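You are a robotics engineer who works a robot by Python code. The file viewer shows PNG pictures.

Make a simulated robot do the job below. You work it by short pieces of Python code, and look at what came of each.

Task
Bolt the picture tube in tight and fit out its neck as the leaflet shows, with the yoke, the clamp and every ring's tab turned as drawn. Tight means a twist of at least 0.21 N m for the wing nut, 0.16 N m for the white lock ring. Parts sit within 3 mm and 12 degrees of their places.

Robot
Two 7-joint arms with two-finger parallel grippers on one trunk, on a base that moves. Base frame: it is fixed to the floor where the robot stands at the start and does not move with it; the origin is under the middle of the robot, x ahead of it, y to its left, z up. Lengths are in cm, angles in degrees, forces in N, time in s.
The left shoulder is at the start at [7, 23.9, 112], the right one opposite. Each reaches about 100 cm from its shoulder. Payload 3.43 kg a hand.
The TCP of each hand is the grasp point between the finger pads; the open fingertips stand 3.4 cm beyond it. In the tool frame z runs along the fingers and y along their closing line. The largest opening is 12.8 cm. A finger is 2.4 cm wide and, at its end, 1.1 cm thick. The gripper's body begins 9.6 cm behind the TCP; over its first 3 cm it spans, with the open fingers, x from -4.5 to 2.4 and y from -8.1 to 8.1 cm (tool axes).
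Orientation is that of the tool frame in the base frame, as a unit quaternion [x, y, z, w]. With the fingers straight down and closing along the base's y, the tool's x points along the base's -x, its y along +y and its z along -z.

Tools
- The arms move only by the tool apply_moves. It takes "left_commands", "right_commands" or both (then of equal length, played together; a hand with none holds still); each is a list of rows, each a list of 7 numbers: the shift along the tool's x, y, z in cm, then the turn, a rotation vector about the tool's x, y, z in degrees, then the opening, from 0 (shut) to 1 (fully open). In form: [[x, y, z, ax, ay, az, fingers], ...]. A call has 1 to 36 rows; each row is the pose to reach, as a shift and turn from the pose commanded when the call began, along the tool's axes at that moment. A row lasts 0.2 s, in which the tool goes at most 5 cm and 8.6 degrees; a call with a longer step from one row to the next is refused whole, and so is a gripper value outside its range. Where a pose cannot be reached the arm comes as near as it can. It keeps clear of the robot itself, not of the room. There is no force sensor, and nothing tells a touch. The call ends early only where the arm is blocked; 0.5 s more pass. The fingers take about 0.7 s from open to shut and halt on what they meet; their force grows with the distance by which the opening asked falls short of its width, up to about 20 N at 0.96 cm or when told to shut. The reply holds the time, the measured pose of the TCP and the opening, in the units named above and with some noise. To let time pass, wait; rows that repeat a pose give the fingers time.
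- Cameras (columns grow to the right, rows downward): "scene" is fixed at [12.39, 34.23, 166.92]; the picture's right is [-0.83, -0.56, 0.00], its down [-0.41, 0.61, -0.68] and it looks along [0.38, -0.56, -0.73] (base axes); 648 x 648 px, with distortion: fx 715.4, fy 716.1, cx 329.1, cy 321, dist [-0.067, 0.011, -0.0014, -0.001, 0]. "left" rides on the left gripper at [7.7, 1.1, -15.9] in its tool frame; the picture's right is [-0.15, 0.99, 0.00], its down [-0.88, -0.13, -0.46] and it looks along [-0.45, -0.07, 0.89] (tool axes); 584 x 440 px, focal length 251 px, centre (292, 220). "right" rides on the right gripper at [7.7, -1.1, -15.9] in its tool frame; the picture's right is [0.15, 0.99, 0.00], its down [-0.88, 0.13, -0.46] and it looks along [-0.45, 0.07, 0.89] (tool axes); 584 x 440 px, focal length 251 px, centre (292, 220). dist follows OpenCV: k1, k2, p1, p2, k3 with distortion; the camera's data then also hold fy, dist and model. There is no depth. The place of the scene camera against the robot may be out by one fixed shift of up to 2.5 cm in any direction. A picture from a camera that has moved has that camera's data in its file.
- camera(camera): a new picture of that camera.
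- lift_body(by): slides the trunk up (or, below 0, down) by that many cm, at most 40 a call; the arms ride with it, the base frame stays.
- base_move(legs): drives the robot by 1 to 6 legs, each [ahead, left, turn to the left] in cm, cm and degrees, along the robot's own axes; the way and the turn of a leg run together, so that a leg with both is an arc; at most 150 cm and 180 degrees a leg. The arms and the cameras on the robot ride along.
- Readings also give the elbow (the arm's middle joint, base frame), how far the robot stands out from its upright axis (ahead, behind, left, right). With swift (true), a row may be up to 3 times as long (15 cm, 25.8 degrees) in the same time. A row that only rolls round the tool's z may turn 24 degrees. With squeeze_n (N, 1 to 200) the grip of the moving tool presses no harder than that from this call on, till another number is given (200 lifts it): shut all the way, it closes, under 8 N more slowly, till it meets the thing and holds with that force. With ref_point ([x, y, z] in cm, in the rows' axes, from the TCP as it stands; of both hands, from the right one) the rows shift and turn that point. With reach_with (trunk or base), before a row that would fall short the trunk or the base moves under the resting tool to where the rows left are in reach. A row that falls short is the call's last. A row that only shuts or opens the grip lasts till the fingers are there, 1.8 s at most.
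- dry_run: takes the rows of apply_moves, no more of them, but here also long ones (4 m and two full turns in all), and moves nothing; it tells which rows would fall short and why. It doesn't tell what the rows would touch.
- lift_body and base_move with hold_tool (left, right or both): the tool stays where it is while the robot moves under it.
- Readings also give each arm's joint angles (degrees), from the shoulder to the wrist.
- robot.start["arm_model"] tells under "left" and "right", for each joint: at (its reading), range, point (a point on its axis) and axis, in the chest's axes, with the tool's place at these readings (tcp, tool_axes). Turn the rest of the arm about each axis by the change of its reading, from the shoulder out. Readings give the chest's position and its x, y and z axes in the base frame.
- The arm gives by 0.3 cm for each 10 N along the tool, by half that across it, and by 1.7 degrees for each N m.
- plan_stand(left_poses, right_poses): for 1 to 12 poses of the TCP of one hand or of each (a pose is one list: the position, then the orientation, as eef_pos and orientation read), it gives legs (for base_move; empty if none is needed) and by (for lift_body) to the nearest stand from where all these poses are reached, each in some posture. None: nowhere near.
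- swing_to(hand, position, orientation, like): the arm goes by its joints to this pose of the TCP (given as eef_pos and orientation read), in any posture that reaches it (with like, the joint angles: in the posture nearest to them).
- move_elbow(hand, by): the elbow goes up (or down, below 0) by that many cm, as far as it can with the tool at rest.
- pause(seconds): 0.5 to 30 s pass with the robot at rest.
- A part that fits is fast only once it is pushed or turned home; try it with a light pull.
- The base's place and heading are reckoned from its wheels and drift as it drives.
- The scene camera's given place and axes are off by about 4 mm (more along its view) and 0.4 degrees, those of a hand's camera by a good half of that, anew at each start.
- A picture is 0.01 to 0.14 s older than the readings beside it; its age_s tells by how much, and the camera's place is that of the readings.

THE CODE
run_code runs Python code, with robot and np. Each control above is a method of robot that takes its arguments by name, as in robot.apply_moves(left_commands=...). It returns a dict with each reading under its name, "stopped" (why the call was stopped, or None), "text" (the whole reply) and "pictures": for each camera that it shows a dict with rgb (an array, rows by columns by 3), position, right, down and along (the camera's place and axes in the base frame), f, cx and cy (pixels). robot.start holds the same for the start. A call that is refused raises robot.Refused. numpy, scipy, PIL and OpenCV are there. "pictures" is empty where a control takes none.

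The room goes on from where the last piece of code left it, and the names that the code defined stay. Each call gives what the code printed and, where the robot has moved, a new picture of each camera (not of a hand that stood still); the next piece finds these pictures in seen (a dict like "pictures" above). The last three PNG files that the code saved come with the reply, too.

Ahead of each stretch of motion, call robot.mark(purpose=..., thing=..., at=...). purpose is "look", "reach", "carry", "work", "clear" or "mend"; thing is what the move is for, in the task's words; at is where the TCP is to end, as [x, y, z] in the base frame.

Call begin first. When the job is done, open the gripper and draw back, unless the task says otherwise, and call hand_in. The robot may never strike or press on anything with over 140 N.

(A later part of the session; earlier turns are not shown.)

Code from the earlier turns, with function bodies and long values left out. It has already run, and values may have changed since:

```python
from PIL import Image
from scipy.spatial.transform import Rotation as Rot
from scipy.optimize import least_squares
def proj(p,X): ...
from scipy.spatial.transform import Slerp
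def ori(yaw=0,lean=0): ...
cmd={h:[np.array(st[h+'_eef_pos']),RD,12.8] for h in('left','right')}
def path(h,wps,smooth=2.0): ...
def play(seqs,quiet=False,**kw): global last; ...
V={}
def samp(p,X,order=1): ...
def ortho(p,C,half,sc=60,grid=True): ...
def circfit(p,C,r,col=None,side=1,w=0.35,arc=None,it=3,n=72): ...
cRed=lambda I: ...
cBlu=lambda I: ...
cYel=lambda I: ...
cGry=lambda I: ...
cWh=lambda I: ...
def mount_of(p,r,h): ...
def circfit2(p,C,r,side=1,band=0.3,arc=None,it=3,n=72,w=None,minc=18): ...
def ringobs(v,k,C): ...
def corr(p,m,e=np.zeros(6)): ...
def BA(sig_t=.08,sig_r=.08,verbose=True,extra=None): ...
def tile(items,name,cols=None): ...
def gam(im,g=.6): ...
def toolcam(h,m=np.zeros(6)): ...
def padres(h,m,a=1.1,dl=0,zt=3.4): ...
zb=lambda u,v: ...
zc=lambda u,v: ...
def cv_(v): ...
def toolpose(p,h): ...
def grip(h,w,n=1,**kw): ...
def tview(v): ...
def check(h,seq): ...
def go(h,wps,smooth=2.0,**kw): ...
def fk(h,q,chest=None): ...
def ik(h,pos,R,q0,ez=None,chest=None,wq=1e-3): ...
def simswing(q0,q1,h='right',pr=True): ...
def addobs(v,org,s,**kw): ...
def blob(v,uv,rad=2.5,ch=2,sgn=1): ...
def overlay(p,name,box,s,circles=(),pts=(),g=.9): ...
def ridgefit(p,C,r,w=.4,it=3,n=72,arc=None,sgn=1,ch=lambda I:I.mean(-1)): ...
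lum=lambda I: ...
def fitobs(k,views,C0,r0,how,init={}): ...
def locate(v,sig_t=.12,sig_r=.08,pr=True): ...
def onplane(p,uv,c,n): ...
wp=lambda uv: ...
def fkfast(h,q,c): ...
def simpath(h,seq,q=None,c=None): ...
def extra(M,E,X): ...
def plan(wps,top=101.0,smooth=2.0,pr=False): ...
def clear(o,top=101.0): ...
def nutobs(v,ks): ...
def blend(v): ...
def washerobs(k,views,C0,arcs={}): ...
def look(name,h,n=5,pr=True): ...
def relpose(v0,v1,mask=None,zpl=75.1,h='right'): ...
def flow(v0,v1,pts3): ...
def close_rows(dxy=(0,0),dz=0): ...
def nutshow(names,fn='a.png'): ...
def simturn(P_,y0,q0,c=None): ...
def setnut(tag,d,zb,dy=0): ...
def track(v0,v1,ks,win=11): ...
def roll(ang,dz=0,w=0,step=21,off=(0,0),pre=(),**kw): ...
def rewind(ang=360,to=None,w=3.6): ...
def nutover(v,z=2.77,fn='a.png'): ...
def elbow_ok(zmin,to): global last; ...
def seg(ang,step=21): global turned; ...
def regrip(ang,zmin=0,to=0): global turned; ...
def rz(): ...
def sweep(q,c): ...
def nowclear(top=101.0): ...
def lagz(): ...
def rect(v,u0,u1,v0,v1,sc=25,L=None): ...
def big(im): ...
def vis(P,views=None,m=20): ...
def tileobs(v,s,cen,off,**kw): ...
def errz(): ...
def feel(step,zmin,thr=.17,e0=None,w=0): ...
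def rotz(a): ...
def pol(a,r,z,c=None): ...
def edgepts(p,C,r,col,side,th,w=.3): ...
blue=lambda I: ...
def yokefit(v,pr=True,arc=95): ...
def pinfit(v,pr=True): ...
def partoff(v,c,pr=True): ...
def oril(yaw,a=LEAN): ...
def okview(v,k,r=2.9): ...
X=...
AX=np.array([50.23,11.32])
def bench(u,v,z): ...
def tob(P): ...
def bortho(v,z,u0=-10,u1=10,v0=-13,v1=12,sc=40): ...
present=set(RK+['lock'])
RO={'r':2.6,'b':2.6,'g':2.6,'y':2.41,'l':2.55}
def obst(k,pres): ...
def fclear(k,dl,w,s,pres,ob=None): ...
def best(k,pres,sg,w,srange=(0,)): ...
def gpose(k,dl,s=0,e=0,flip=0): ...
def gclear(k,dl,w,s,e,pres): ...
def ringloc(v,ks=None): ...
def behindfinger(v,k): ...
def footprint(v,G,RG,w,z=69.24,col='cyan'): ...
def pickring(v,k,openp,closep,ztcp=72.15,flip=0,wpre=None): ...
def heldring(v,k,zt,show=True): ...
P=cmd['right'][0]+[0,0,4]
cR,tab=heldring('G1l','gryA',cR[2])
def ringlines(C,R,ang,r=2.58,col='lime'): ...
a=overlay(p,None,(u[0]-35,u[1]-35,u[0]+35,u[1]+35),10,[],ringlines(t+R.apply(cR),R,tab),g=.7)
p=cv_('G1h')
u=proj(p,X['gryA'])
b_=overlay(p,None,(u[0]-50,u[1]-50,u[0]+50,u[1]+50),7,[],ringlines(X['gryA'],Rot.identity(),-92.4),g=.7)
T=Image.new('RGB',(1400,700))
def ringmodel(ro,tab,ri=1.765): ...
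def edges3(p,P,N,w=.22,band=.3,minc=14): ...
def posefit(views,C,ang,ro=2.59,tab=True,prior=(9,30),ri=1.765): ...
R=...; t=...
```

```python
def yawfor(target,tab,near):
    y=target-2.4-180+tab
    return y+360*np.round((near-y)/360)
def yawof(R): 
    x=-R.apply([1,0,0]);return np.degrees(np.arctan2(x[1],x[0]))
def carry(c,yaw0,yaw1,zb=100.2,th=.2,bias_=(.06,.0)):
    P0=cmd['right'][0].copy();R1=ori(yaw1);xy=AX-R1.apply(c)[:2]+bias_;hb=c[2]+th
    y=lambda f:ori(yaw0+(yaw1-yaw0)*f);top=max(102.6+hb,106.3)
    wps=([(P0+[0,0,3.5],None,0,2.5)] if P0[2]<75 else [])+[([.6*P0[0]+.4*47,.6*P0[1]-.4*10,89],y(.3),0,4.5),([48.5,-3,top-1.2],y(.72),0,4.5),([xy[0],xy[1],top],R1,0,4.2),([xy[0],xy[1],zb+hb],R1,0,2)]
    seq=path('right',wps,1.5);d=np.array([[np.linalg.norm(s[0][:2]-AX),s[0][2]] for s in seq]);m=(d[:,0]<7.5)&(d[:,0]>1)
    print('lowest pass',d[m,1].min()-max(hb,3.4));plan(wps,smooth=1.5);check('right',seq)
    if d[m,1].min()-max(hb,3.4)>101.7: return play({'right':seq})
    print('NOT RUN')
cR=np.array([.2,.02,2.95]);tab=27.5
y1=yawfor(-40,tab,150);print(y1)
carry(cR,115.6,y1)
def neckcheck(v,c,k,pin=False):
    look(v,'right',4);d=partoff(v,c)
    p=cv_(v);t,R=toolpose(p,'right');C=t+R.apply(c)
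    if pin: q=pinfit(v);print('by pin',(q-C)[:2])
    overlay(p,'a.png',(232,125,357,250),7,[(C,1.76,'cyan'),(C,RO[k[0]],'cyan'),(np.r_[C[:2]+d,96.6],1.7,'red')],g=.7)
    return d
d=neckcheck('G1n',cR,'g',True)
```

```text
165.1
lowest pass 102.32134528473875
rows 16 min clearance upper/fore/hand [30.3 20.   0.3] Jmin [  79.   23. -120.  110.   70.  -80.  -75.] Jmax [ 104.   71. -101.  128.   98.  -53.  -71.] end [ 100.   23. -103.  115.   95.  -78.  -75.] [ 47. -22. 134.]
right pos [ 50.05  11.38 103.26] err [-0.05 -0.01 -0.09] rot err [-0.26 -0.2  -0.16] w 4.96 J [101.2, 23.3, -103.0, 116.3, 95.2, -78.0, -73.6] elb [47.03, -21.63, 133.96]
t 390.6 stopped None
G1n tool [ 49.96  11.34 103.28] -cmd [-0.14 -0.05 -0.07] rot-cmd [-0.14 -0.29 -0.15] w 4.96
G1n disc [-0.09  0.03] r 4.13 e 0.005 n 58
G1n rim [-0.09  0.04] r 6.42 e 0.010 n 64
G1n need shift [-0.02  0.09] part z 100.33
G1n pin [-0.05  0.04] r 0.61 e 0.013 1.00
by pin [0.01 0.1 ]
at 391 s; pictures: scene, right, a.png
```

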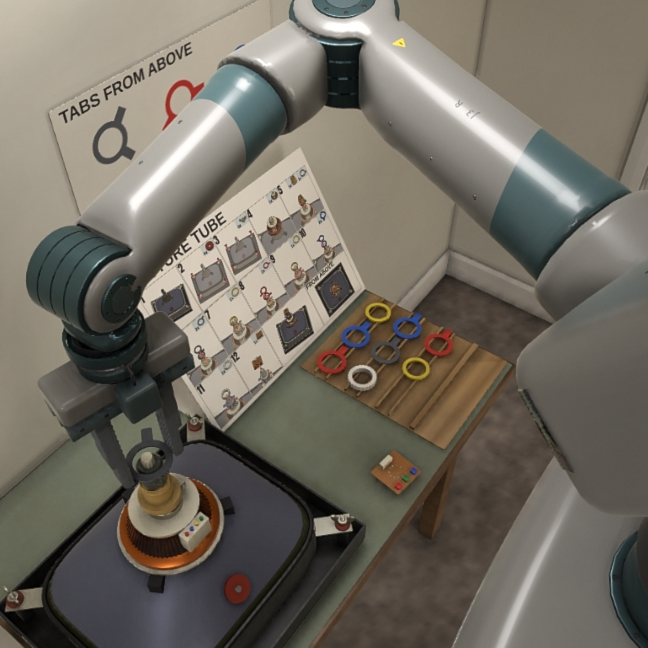

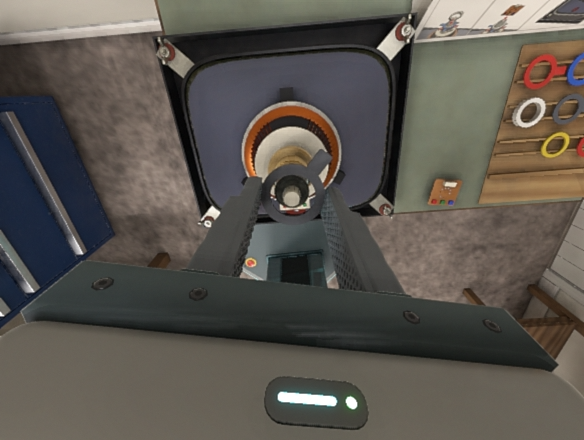

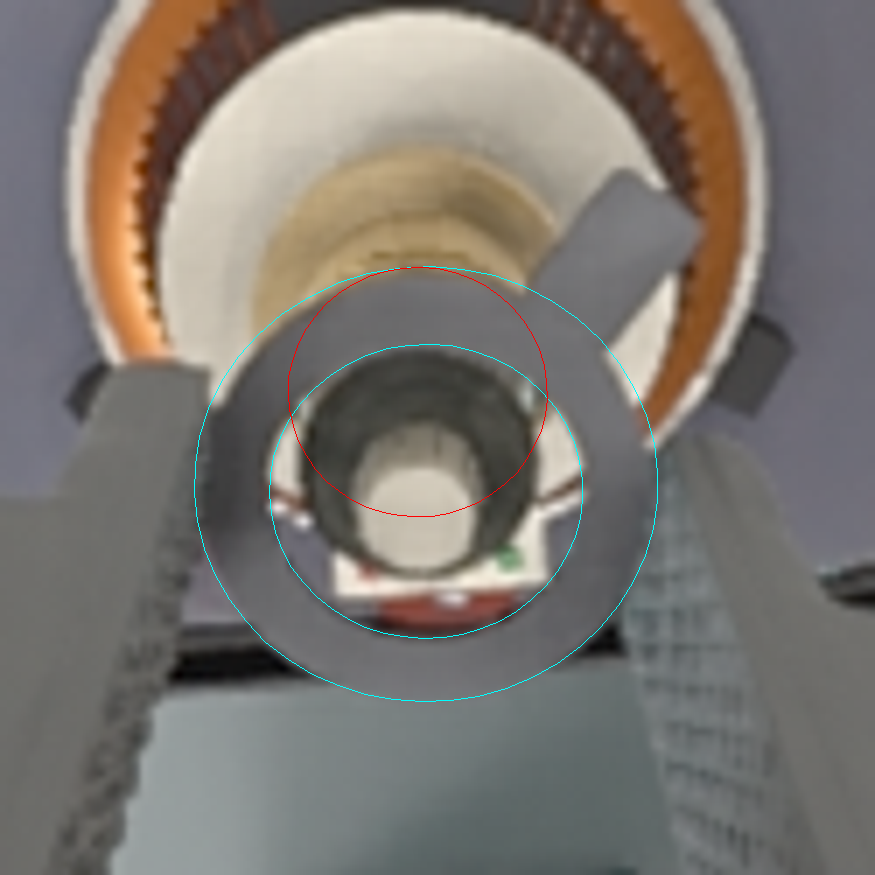

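```python
def ringmodel(ro,tab,ri=1.75):
    a=np.radians(np.arange(0,360,5.));U=np.c_[np.cos(a),np.sin(a),0*a]
    P=[U*ri];N=[-U]
    m=np.abs((np.degrees(a)+180)%360-180)>17 if tab else np.ones(len(a),bool)
    P.append(U[m]*ro);N.append(U[m])
    if tab:
        for sg in(1,-1):
            x=np.linspace(2.85,3.95,7);P.append(np.c_[x,0*x+sg*.58,0*x]);N.append(np.tile([0,sg,0],(7,1)))
        y=np.linspace(-.35,.35,6);P.append(np.c_[0*y+4.19,y,0*y]);N.append(np.tile([1,0,0],(6,1)))
    return np.vstack(P),np.vstack(N).astype(float)
look('G1nS','scene',6)
ps=cv_('G1nS');print('scene pin',circfit(cv_('S14'),np.r_[AX,101.0],.62,lum,1,w=.3,arc=[(-110,50)]))
def aligned(v):
    o=yokefit(v,False);d=(.6*o['disc']+.4*o['rim'])[:2]-AX;p=dict(cv_(v));p['position']=p['position']-np.r_[d,0];return p
ph=aligned('G1n');t,R=toolpose(ph,'right');C=t+R.apply(cR);print(t,C)
x=posefit([ph],C,-42.4,2.56,ri=1.75)
x=posefit([ph,ps],C,-42.4,2.56,ri=1.75)
print('in tool',R.inv().apply(x[:3]-t))
Rr=Rot.from_rotvec(np.radians([x[3],x[4],0]))
u=proj(ps,C)
overlay(ps,'a.png',(u[0]-45,u[1]-45,u[0]+45,u[1]+45),10,[],ringlines(x[:3],Rr,x[5],2.56),g=.7)
```

```text
scene pin (array([ 50.2 ,  11.34, 101.  ]), np.float64(0.6340625011977719), np.float64(0.007438891987937235), np.float64(1.0))
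[ 50.05  11.3  103.28] [ 50.25  11.23 100.33]
centre [ 50.27  11.21 100.47] tilt [-1.02 -2.13] tab -41.8 sd [0.02 0.01 0.05 0.58 0.56 0.19] n [np.int64(127)]
centre [ 50.19  11.22 100.23] tilt [0.13 0.21] tab -42.3 sd [0.   0.   0.01 0.26 0.19 0.13] n [np.int64(127), np.int64(139)]
in tool [0.14 0.04 3.05]
at 391 s; pictures: a.png
```

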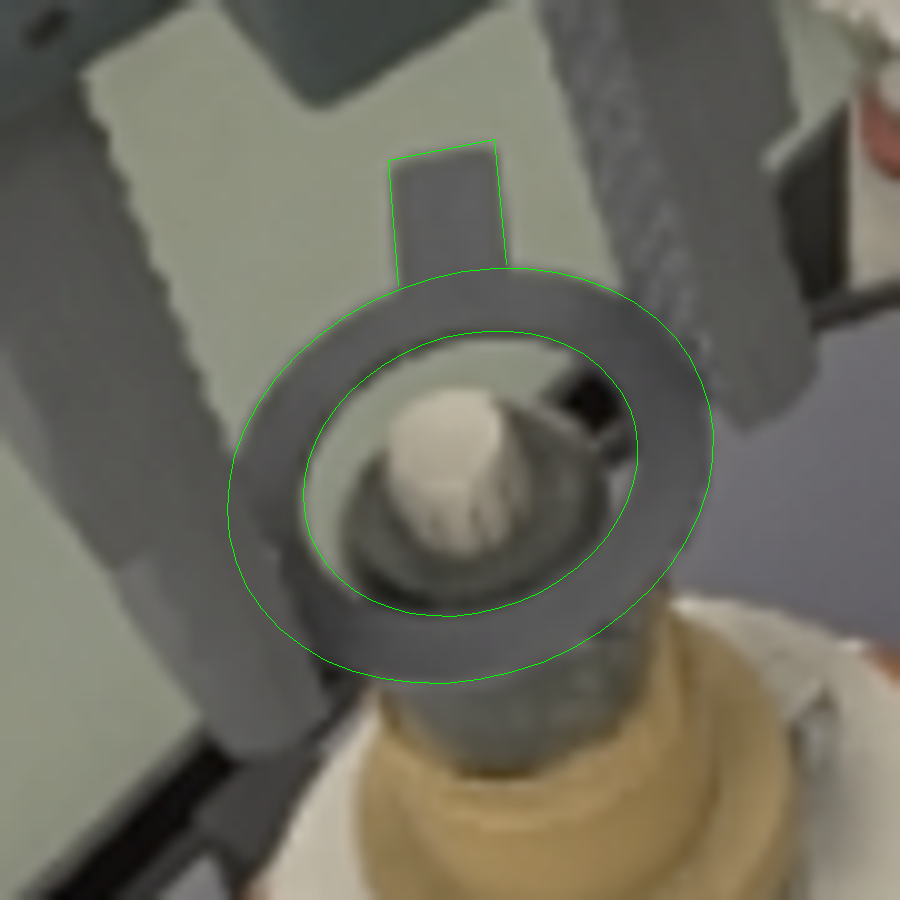

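```python
cR=np.array([.14,.04,3.05])
P=cmd['right'][0]+[0.02,0.07,0];P[2]=100.15
go('right',[(P,cmd['right'][1],0,1.6)],1.5)
d=neckcheck('G1n2',cR,'g')
```

```text
right pos [ 50.04  11.44 100.1 ] err [-0.08 -0.02 -0.05] rot err [-0.26 -0.2  -0.16] w 4.96 J [98.3, 22.8, -104.6, 116.0, 91.6, -76.6, -72.8] elb [47.08, -21.27, 131.52]
t 392.2 stopped None
G1n2 tool [ 49.94  11.51 100.09] -cmd [-0.18  0.05 -0.06] rot-cmd [-0.14 -0.14 -0.14] w 4.96
G1n2 disc [-0.11  0.07] r 4.13 e 0.007 n 61
G1n2 rim [-0.14  0.09] r 6.42 e 0.008 n 64
G1n2 need shift [ 0.04 -0.03] part z 97.04
at 392 s; pictures: scene, right, a.png
```

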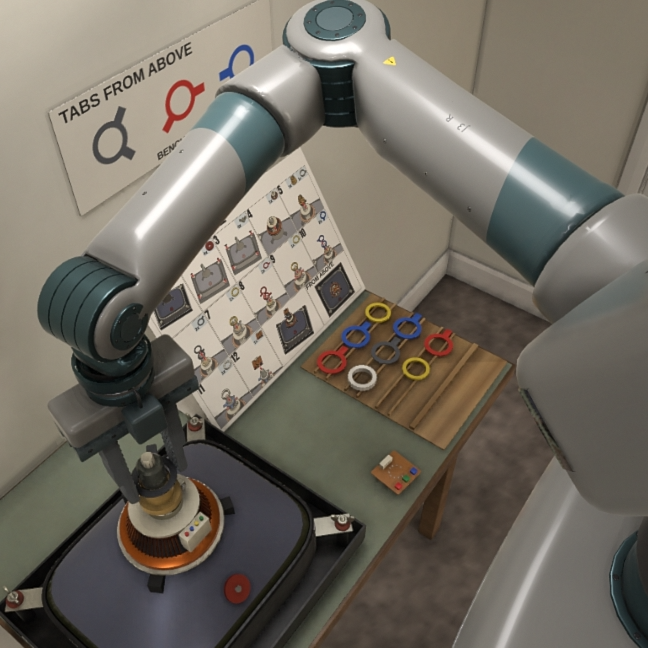

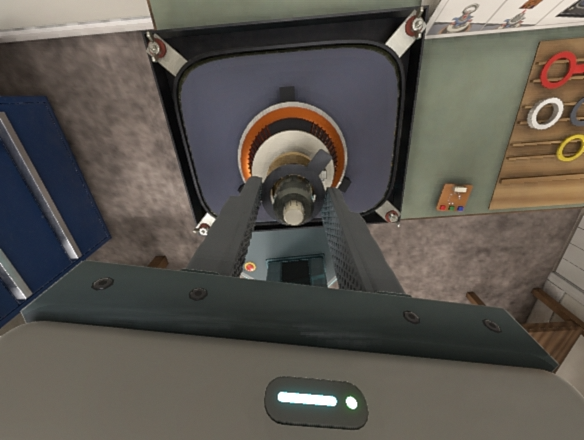

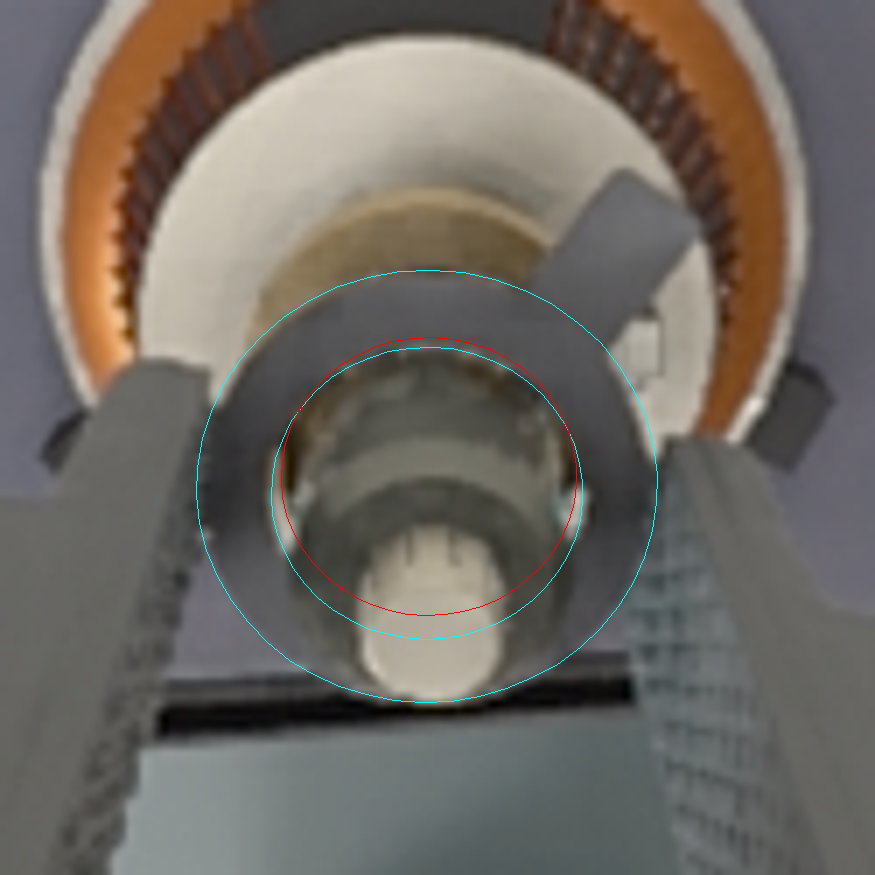

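```python
def enter(v,d,dz=.8,n=3):
    p0,R0,_=cmd['right'];P=p0+np.r_[d*.6,0]
    play({'right':[(P-[0,0,dz*(k+1)/n],R0,0) for k in range(n)]})
    look(v,'right',4);look(v+'S','scene',3)
def shift_px(v0,v1,c,ang,k):
    """how far the held ring's tab and rim moved in the hand picture"""
    tv=tview(v0);pts=[c+Rot.from_euler('z',ang,degrees=True).apply([4.19,s*.58,0]) for s in(1,-1)] if ang is not None else []
    tile([(gam(V[v0]['rgb'],.7),(240,135,350,245),6),(gam(V[v1]['rgb'],.7),(240,135,350,245),6),(gam(V[v1+'S']['rgb'],.7),(115,440,197,522),8)],'a.png')
enter('G1n3',d)
shift_px('G1n2','G1n3',cR,27.5,'g')
```

```text
right pos [50.02 11.59 99.34] err [-0.12  0.15 -0.01] rot err [-0.26 -0.2  -0.16] w 4.96 J [97.6, 22.8, -105.0, 115.9, 90.8, -76.3, -72.8] elb [47.39, -21.54, 131.02]
t 393.1 stopped None
G1n3 tool [49.97 11.46 99.35] -cmd [-0.18  0.02  0.  ] rot-cmd [-0.23 -0.18 -0.24] w 4.96
at 393 s; pictures: scene, right, a.png
```

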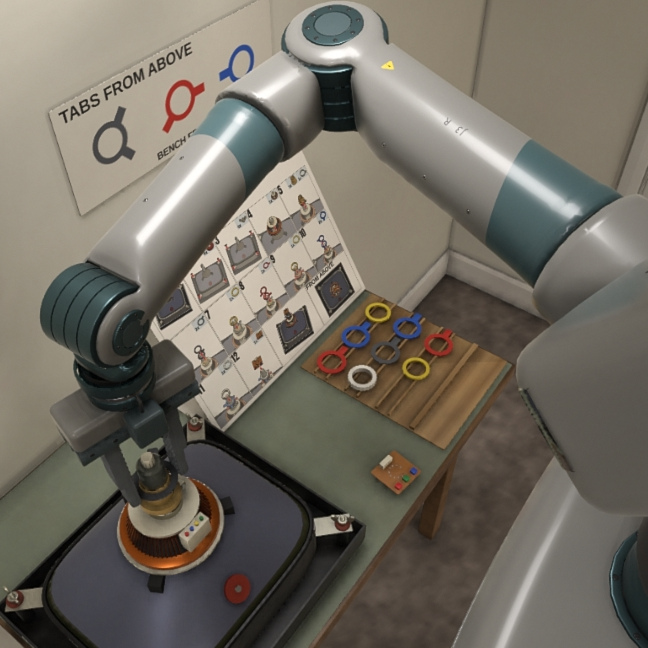

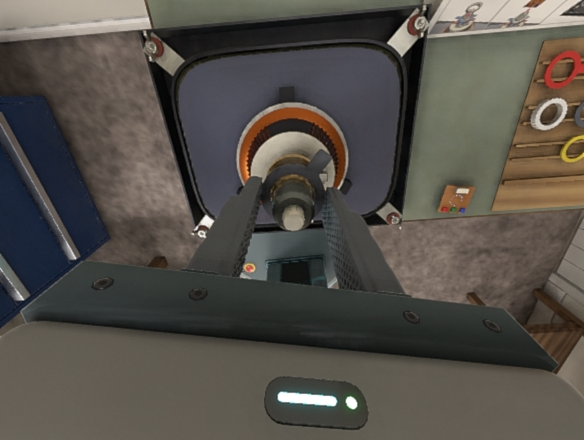

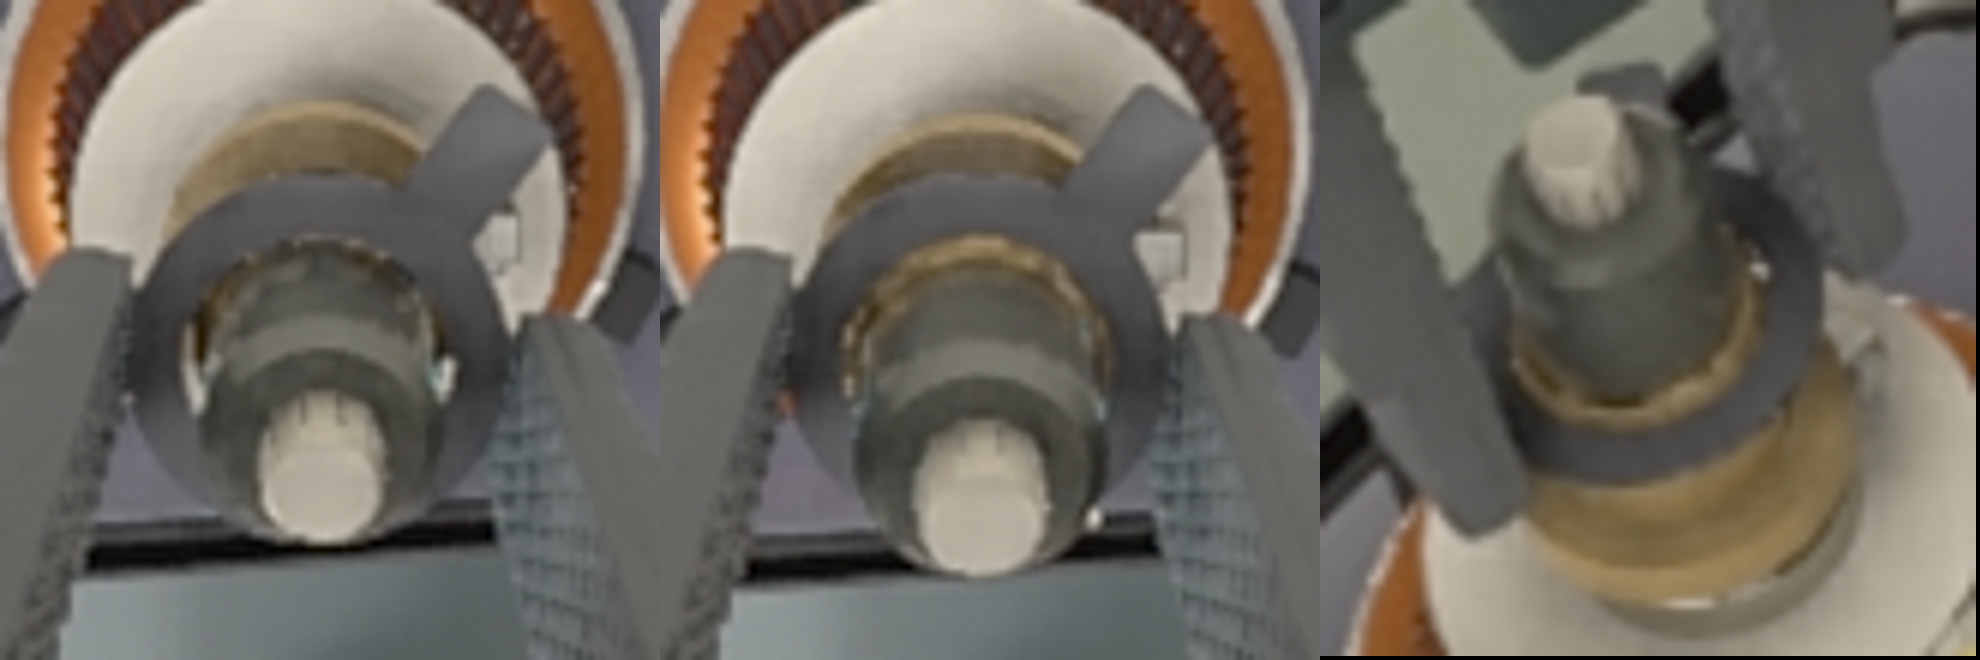

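```python
P=cmd['right'][0].copy();P[2]=96.9
go('right',[(P,cmd['right'][1],0,.9)],1)
print(feel(.2,96.4,.2,0.0))
look('G1s','right',4);look('G1sS','scene',4)
shift_px('G1n3','G1s',cR,27.5,'g')
```

```text
right pos [50.11 11.42 96.85] err [-0.03 -0.02 -0.05] rot err [-0.16 -0.33 -0.16] w 4.96 J [96.2, 22.3, -107.1, 115.6, 88.3, -74.4, -72.2] elb [47.46, -20.94, 129.81]
t 394.2 stopped None
z [50.1  11.41 96.83] err [-0.04 -0.03  0.13] rot [-0.2 -0.3 -0.3] w 4.96
z [50.1  11.41 96.82] err [-0.04 -0.03  0.32] rot [ 0.1 -0.4 -0.2] w 4.96
True
G1s tool [50.02 11.38 96.77] -cmd [-0.12 -0.06  0.27] rot-cmd [-0.07 -0.48 -0.13] w 4.96
at 395 s; pictures: scene, right, a.png
```

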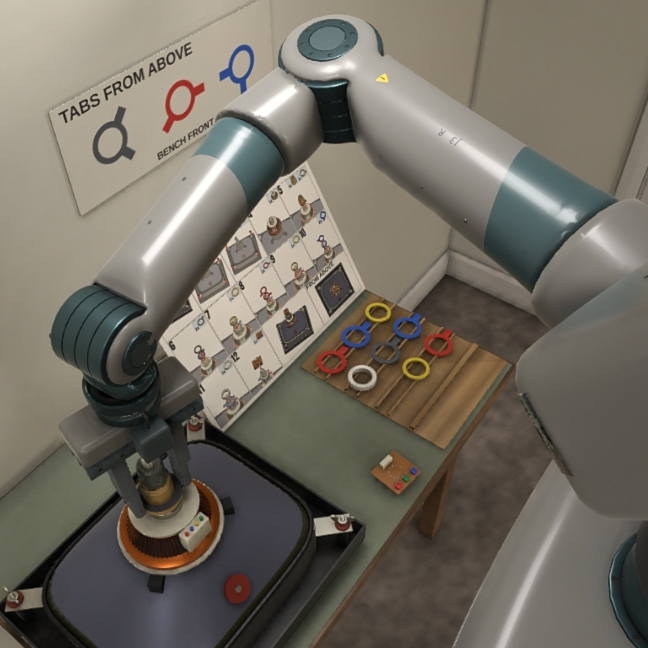

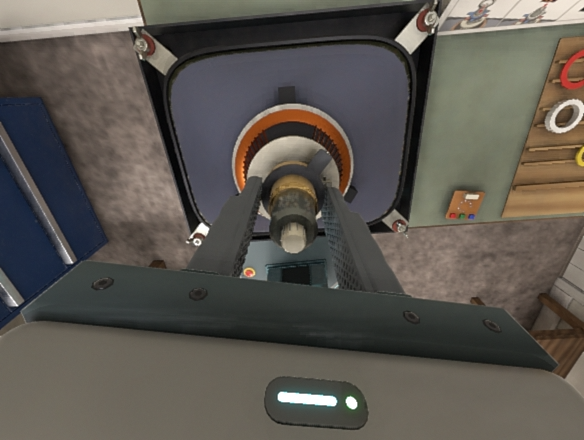

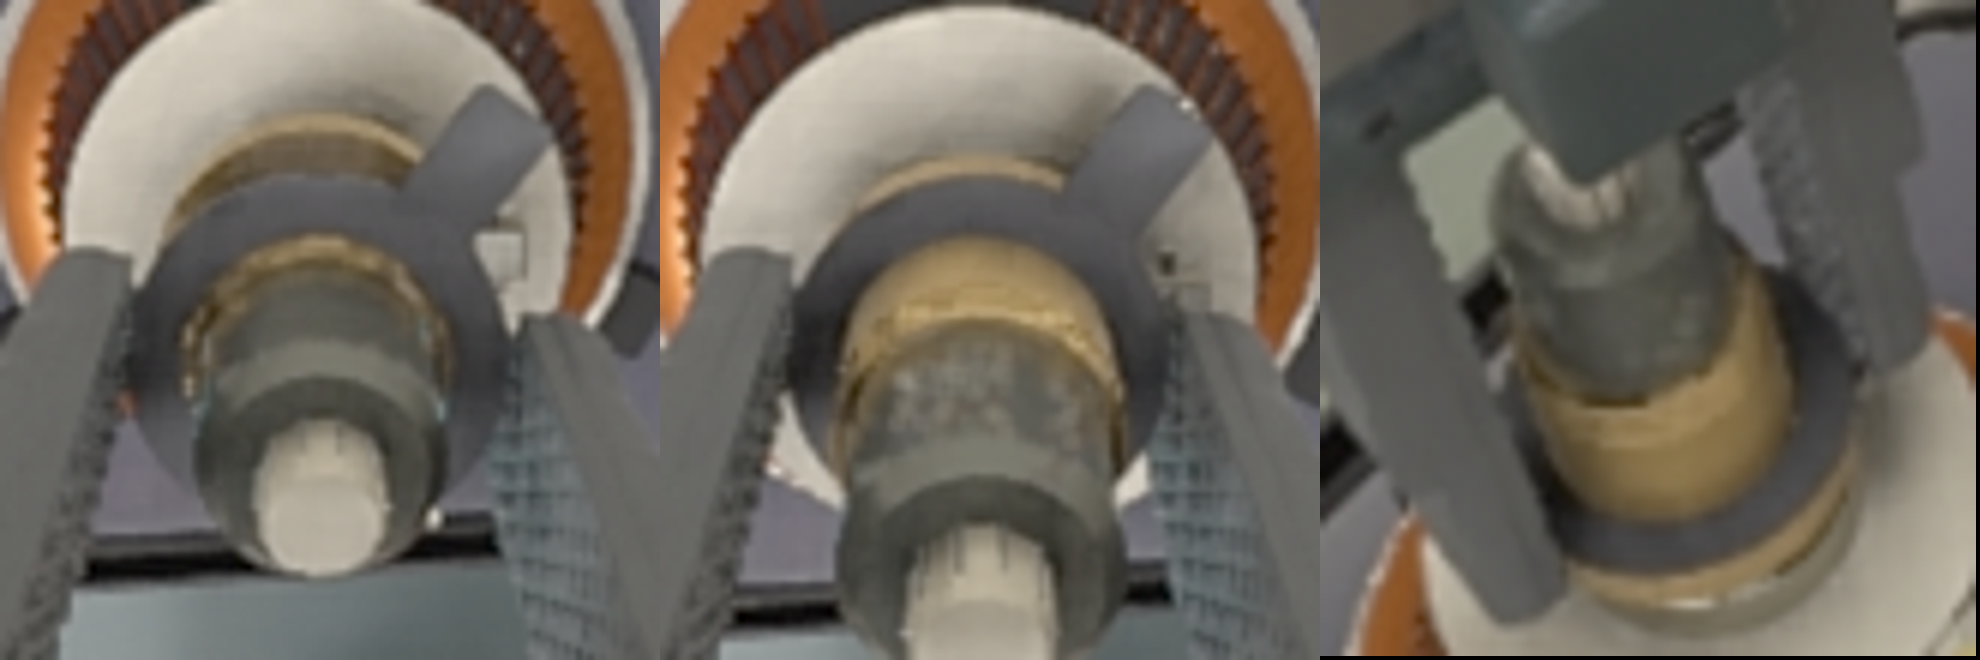

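```python
robot.mark(purpose='work',thing='grey ring',at=[50.1,11.4,96.85])
p0,R0,_=cmd['right'];P=p0.copy();P[2]=97.2
play({'right':[((p0+P)/2,R0,0),(P,R0,0)]})
```

```text
right pos [50.04 11.48 97.09] err [-0.1   0.04 -0.11] rot err [-0.26 -0.2  -0.27] w 4.96 J [96.4, 22.4, -106.9, 115.7, 88.6, -74.6, -72.2] elb [47.55, -21.23, 130.2]
t 395.7 stopped None
at 396 s; pictures: scene
```

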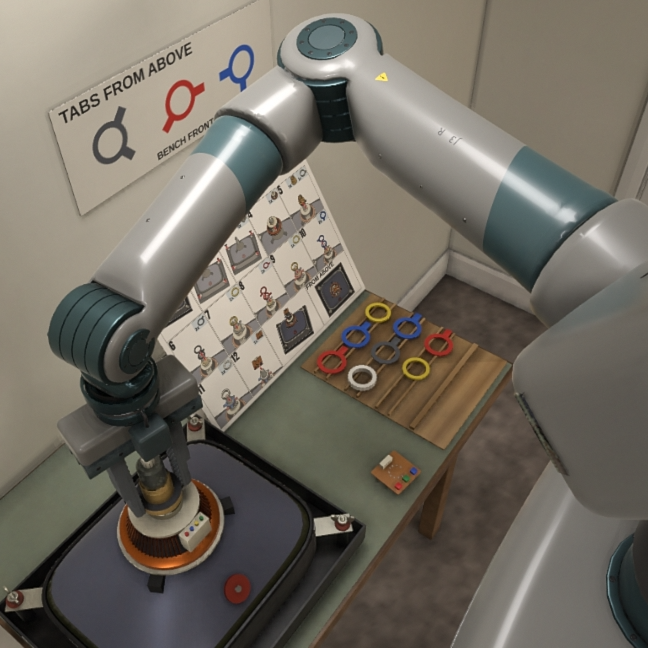

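```python
P=cmd['right'][0].copy();P[2]=96.85
robot.mark(purpose='carry',thing='grey ring',at=list(P))
play({'right':[(P,R0,0)]},quiet=True)
def leave(k,openp,w,thing,flip=0,yaw0=None,zh=73.7,wrel=6.6):
    """let go on the neck, rise off it and hover over the next part"""
    P0,R0,_=cmd['right'];yaw0=yawof(R0) if yaw0 is None else yaw0
    G,RG=gpose(k,*openp,flip=flip);yaw1=87.6+openp[0]-180*flip;y=lambda f:ori(yaw0+(yaw1-yaw0)*f)
    robot.mark(purpose='clear',thing=thing[0],at=[P0[0],P0[1],106.6])
    play({'right':[(P0,R0,wrel)]},quiet=True)
    wps=[(P0+[0,0,2],R0,wrel,2.5),([P0[0],P0[1],106.8],y(.08),wrel,3.8),([49,0,106],y(.3),w,4.5),([.6*G[0]+.4*48,.65*G[1],88],y(.8),w,4.5),([G[0]+.03,G[1],77],RG,w,4.5),([G[0]+.03,G[1],zh],RG,w,2.2)]
    seq=path('right',wps,1.5);d=np.array([[np.linalg.norm(s[0][:2]-AX),s[0][2]] for s in seq]);m=(d[:,0]<7.5)&(d[:,0]>1)
    print('lowest pass',d[m,1].min()-3.4);plan(wps,smooth=1.5);check('right',seq)
    if d[m,1].min()-3.4<101.8: print('NOT RUN');return
    robot.mark(purpose='reach',thing=thing[1],at=[G[0],G[1],72.15])
    play({'right':seq});return G
def hover(v,k,G,w):
    look(v,'right',5);look(v+'S','scene',6)
    t,R=ringloc(v);print('to go',G-t)
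    overlay(cv_(v),'a.png',(215,115,375,265),5,[(X[k],RO[k[0]],'red')],footprint(v,t,R,w))
def stackshow(v,tabs,fn='b.png'):
    p=cv_(v);L=[]
    for a,z in tabs: L+=ringlines(np.r_[AX,z],Rot.identity(),a-2.4,2.56)[2:]
    overlay(p,fn,(100,435,215,550),8,[],L,g=.8)
G=leave('gryB',(-40,0,0),6.8,('grey ring','second grey ring'),yaw0=165.1)
hover('G2h','gryB',G,6.8)
stackshow('G2hS',[(-40,93.8)])
```

```text
lowest pass 102.96441369484454
rows 21 min clearance upper/fore/hand [26.7 14.3  0.8] Jmin [  76.   23. -120.   87.   79.  -79.  -73.] Jmax [ 106.   71. -102.  125.   99.  -47.  -23.] end [  76.   67. -120.   87.   86.  -47.  -24.] [ 25. -46. 120.]
right pos [ 49.25 -39.22  73.81] err [0.2  0.04 0.11] rot err [-0.26  0.01  0.2 ] w 6.74 J [77.6, 67.6, -121.1, 88.4, 84.8, -47.4, -23.4] elb [25.19, -46.09, 120.68]
t 402.3 stopped None
G2h tool [ 49.24 -39.29  73.82] -cmd [ 0.18 -0.04  0.12] rot-cmd [-0.2  -0.05  0.25] w 6.74
G2h tool [ 49.23 -39.3   73.77] -cmd [ 0.17 -0.04  0.07] E [ 0.01 -0.03  0.04  0.    0.    0.04] {'bluA': [-0.1, -0.1], 'gryB': [-0.0, 0.3], 'yelA': [0.0, -0.0], 'yelB': [0.2, -0.1], 'lock': [-0.1, 0.0]}
to go [-0.2   0.04 -4.53]
at 402 s; pictures: scene, right, a.png, b.png
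```

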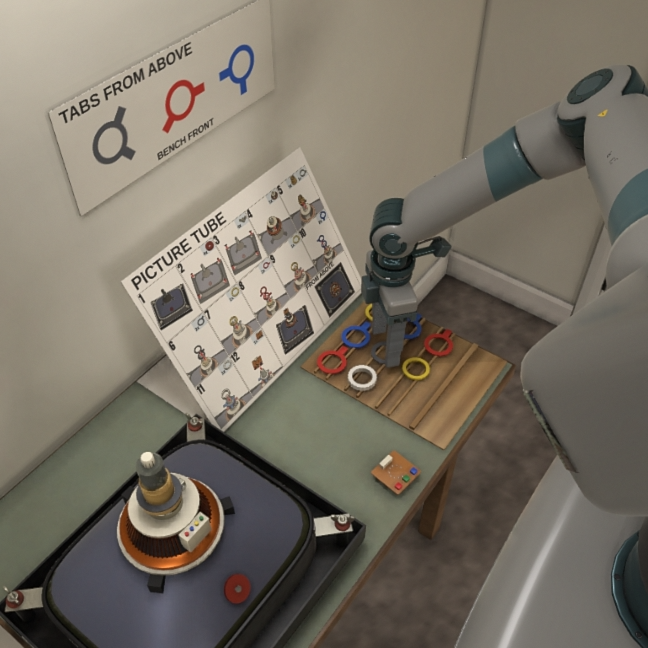

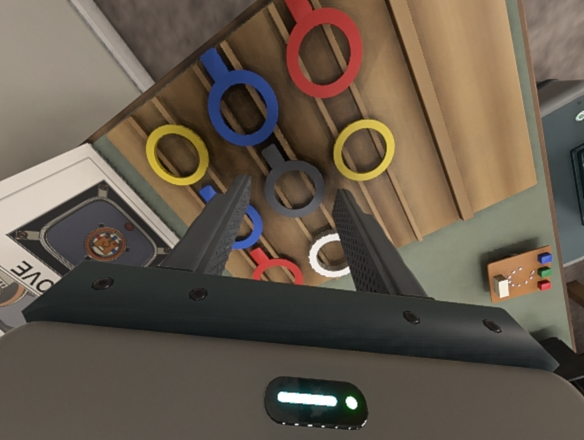

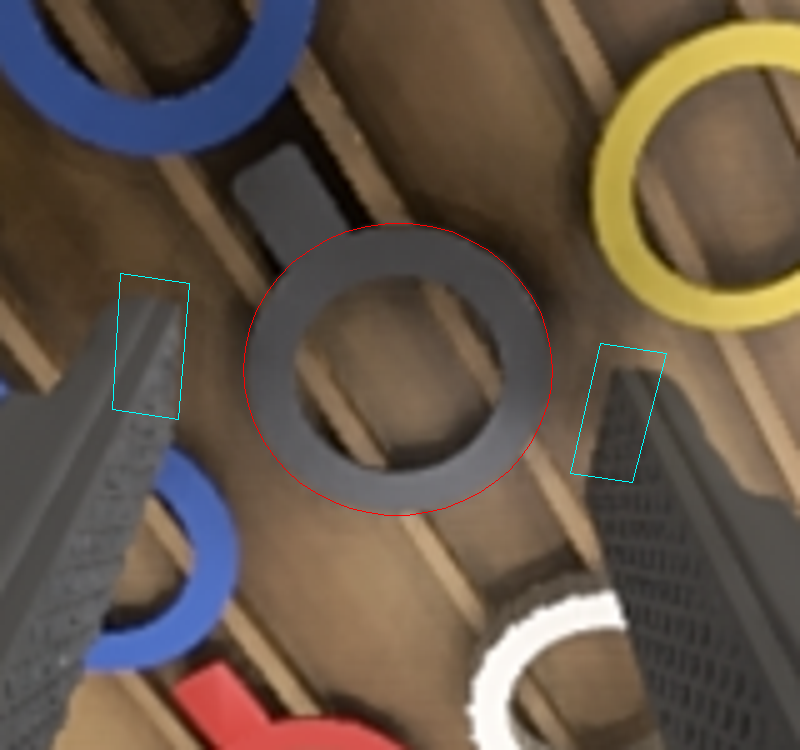

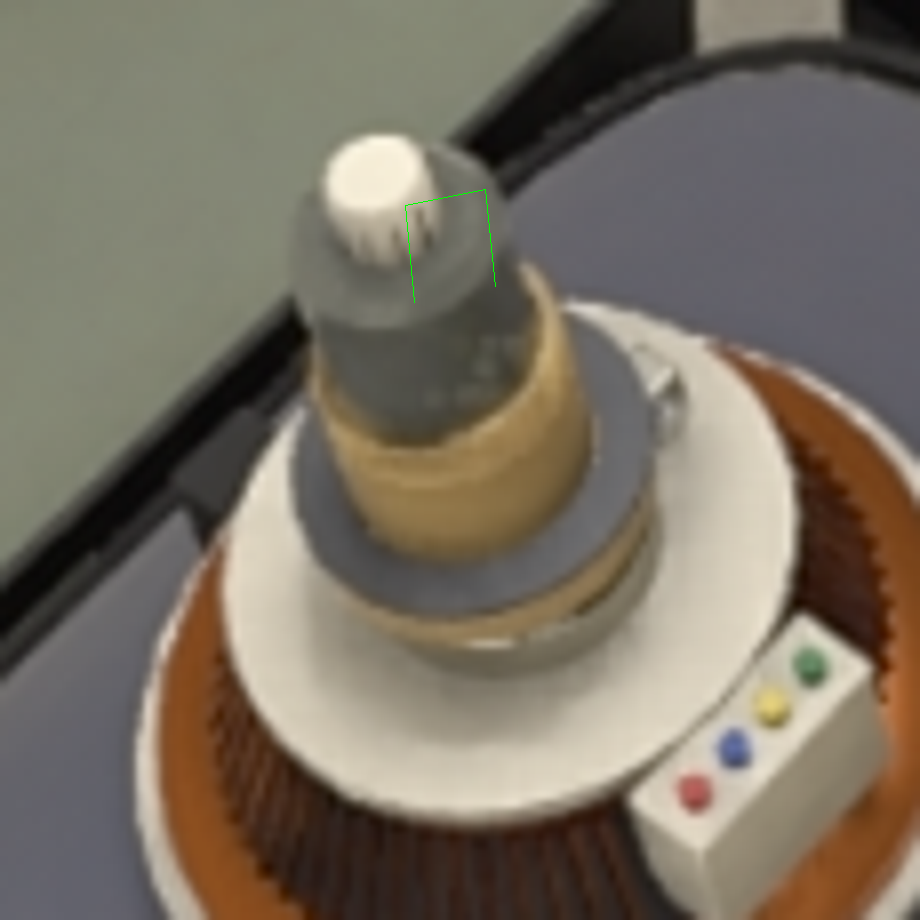

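```python
def inhand(v,k,tab0,ztop):
    look(v,'right',5);present.discard(k)
    t,R=ringloc(v);zt=t[2]-ztop;tv=tview(v);ro=2.56 if k[0]!='y' else 2.39
    C=circfit2(tv,np.array([0,0,zt]),1.76,-1,band=.4,w=.55)[0]
    x=posefit([tv],C,tab0,ro,tab=k[0]!='y',prior=(.01,.3),ri=1.75)
    overlay(tv,'a.png',(235,135,355,255),7,[],ringlines(x[:3],Rot.identity(),x[5] if k[0]!='y' else None,ro),g=.7)
    return x[:3],x[5]
if pickring('G2h','gryB',(-40,0,0),(-30.5,0,0),wpre=5.75):
    cR,tab=inhand('G2g','gryB',-30.5,69.22)
```

```text
right pos [ 49.02 -39.16  72.3 ] err [0.11 0.06 0.18] rot err [-0.2   0.16  0.2 ] w 6.74 J [75.6, 66.5, -121.0, 87.0, 84.7, -45.6, -23.4] elb [25.86, -45.68, 119.8]
t 403.4 stopped None
right pos [ 48.96 -39.17  72.2 ] err [0.05 0.05 0.08] rot err [ 0.06 -0.36  0.13] w 4.85 J [75.2, 66.8, -120.6, 87.1, 84.6, -45.3, -32.9] elb [25.43, -45.93, 119.53]
t 405.6 stopped None
G2g tool [ 48.93 -39.23  72.14] -cmd [ 0.03 -0.01  0.02] rot-cmd [ 0.07 -0.23  0.03] w 4.85
G2g tool [ 49.02 -39.24  72.14] -cmd [ 0.11 -0.02  0.03] E [-0.09  0.03  0.01 -0.    0.03 -0.05] {'bluA': [-0.1, -0.0], 'redA': [-0.1, -0.1], 'yelA': [0.1, 0.0], 'yelB': [0.1, 0.1]}
centre [0.07 0.02 2.92] tilt [0.28 1.52] tab -30.1 sd [0.01 0.   0.01 0.47 0.44 0.16] n [np.int64(116)]
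at 406 s; pictures: scene, right, a.png
```

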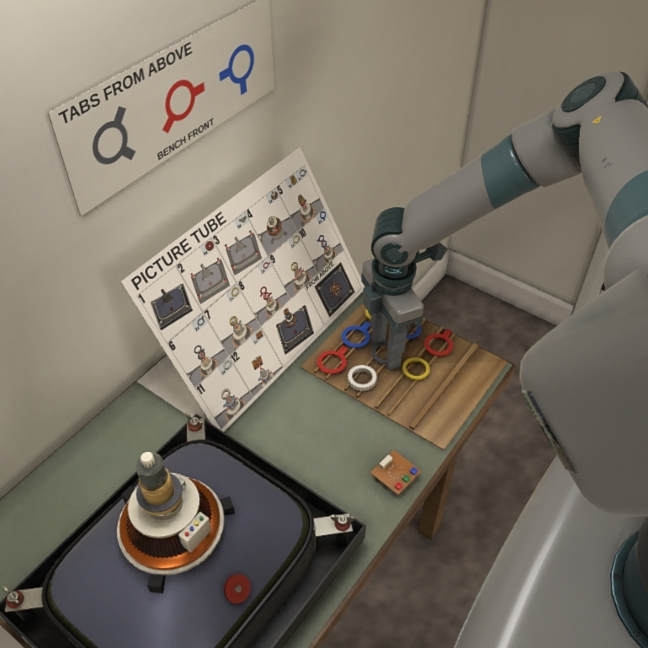

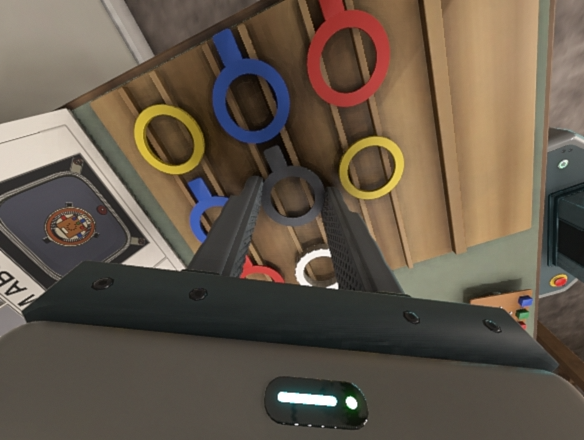

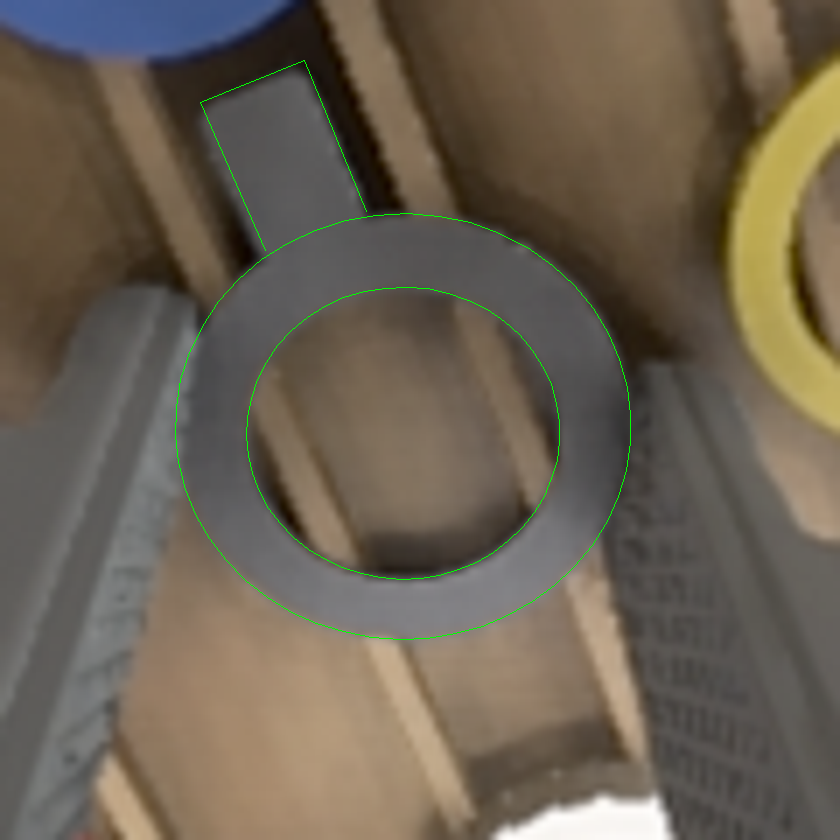

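```python
robot.mark(purpose='carry',thing='second grey ring',at=[50.2,11.3,97.2])
cR=cR+[-.03,0,.08]
y1=yawfor(-140,tab,30);print(y1)
carry(cR,57.1,y1,bias_=(.08,.06))
def neckfit(v,c,k,target,joint=True):
    look(v,'right',5);look(v+'S','scene',5)
    ph=aligned(v);ps=cv_(v+'S');t,R=toolpose(ph,'right');C=t+R.apply(c);ro=2.56 if k[0]!='y' else 2.39;tb=k[0]!='y';a0=target-2.4 if tb else 0
    x=posefit([ph,ps] if joint else [ph],C,a0,ro,tab=tb,prior=(.03 if joint else .01,3),ri=1.75)
    c2=R.inv().apply(x[:3]-t);d=AX-x[:2];print('in tool',c2,'was',c,'need',d,'tab (bench)',x[5]+2.4)
    Rr=Rot.from_rotvec(np.radians([x[3],x[4],0]));L=ringlines(x[:3],Rr,x[5] if tb else None,ro)
    u=proj(ps,C);a=overlay(ps,None,(u[0]-48,u[1]-40,u[0]+52,u[1]+60),7,[],L,g=.7)
    b_=overlay(ph,None,(222,115,362,255),5,[],L,g=.7)
    T=Image.new('RGB',(1400,700));T.paste(a,(0,0));T.paste(b_,(700,0));T.save('a.png')
    return c2,d,x
c2,d,x=neckfit('G2n',cR,'g',-140)
```

```text
7.517581993525482
lowest pass 102.32746485758099
rows 19 min clearance upper/fore/hand [30.6 20.   0.3] Jmin [  76.   23. -121.   87.   80.  -80.  -34.] Jmax [ 104.   72. -102.  126.   99.  -46.   82.] end [ 102.   23. -103.  115.   96.  -78.   82.] [ 47. -22. 134.]
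right pos [ 50.31  11.27 103.35] err [-0.04 -0.1  -0.05] rot err [-0.33 -0.25  0.28] w 4.85 J [101.4, 23.3, -103.2, 116.0, 95.4, -78.0, 83.2] elb [46.73, -21.85, 133.98]
t 410.7 stopped None
G2n tool [ 50.31  11.22 103.32] -cmd [-0.04 -0.15 -0.08] rot-cmd [-0.33 -0.34  0.19] w 4.85
centre [ 50.31  11.25 100.4 ] tilt [-0.15  0.84] tab -141.5 sd [0.01 0.01 0.02 0.31 0.2  0.15] n [np.int64(115), np.int64(117)]
in tool [0.04 0.01 2.93] was [0.04 0.02 3.  ] need [-0.08  0.07] tab (bench) -139.11889648463557
at 411 s; pictures: scene, right, a.png
```

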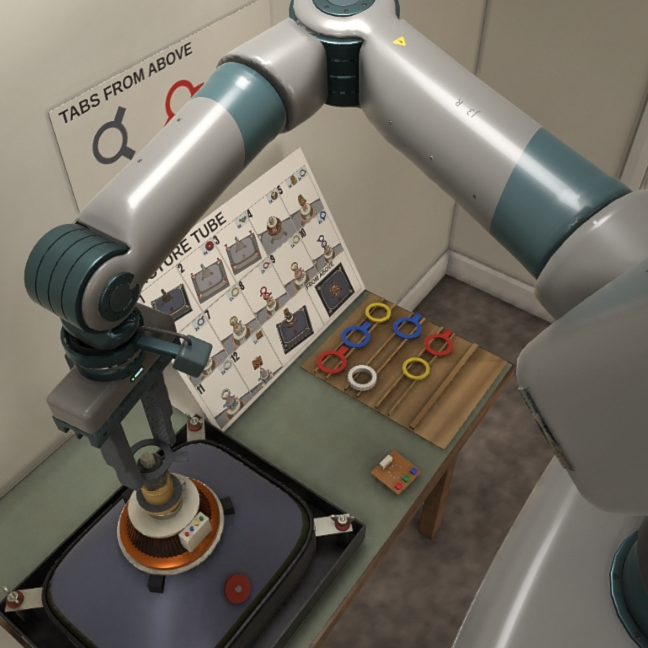

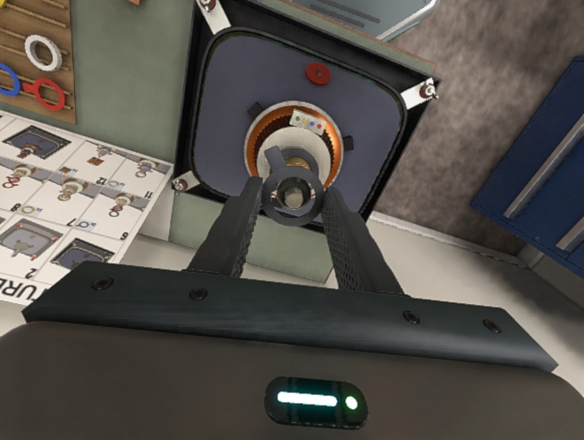

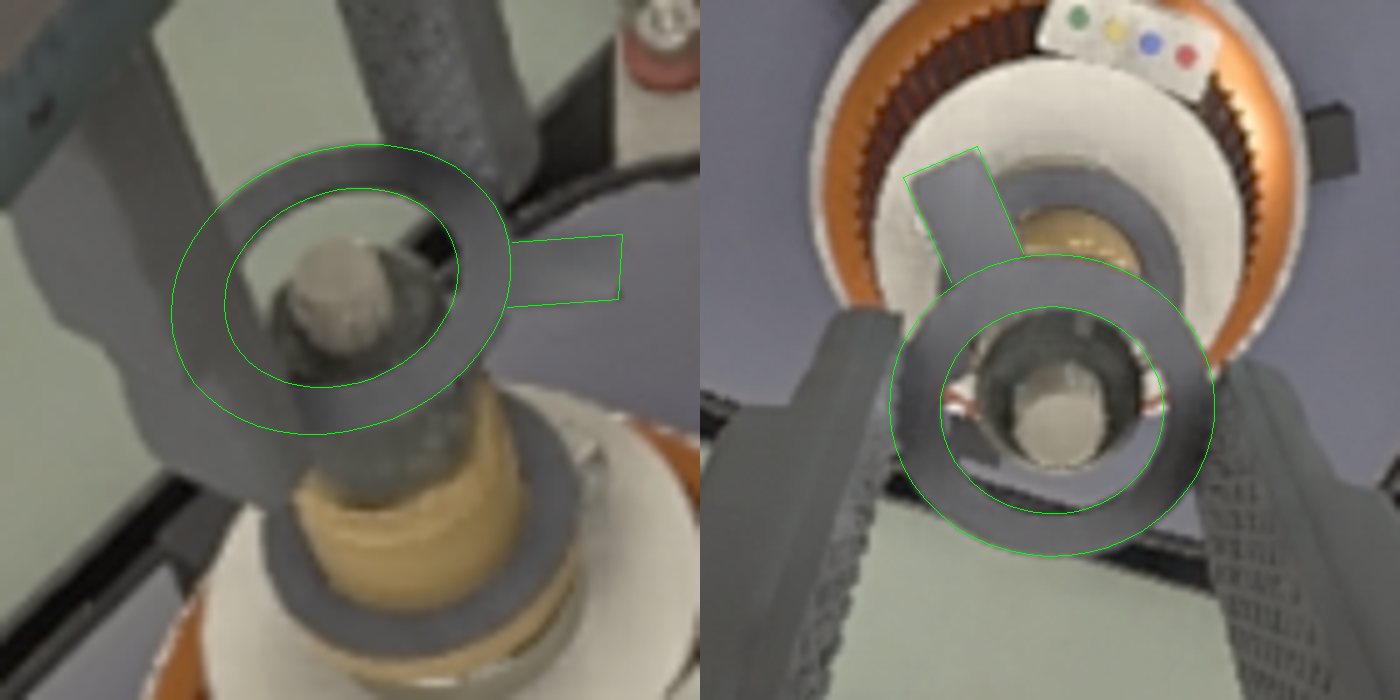

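```python
def tosleeve(v,c,d,k,dyaw=0,th=.2):
    p0,R0,_=cmd['right'];R1=rotz(dyaw)*R0;P=p0+np.r_[d*.7,0];P[2]=96.88+th+c[2]
    go('right',[(P,R1,0,1.6)],1.5)
    d=neckcheck(v,c,k)
    return d
cR=np.array([.04,.015,2.96])
d=tosleeve('G2n2',cR,d,'g',-.7)
if np.linalg.norm(d)<.12:
    enter('G2n3',d);shift_px('G2n2','G2n3',cR,tab,'g')
```

```text
right pos [50.27 11.39 99.94] err [-0.02 -0.03 -0.1 ] rot err [-0.21 -0.36 -0.17] w 4.85 J [98.3, 22.9, -105.0, 115.9, 91.2, -76.3, 85.2] elb [47.33, -21.55, 131.8]
t 412.0 stopped None
G2n2 tool [50.21 11.35 99.93] -cmd [-0.08 -0.07 -0.11] rot-cmd [-0.08 -0.39 -0.06] w 4.85
G2n2 disc [-0.14  0.03] r 4.13 e 0.006 n 41
G2n2 rim [-0.12  0.04] r 6.43 e 0.011 n 44
G2n2 need shift [-0.1  0. ] part z 96.97
right pos [50.18 11.52 99.15] err [-0.06  0.1  -0.09] rot err [-0.21 -0.36 -0.17] w 4.85 J [97.6, 22.7, -105.4, 115.8, 90.3, -75.9, 85.5] elb [47.56, -21.38, 131.31]
t 413.0 stopped None
G2n3 tool [50.19 11.44 99.13] -cmd [-0.05  0.02 -0.11] rot-cmd [-0.14 -0.36 -0.08] w 4.85
at 413 s; pictures: scene, right, a.png
```

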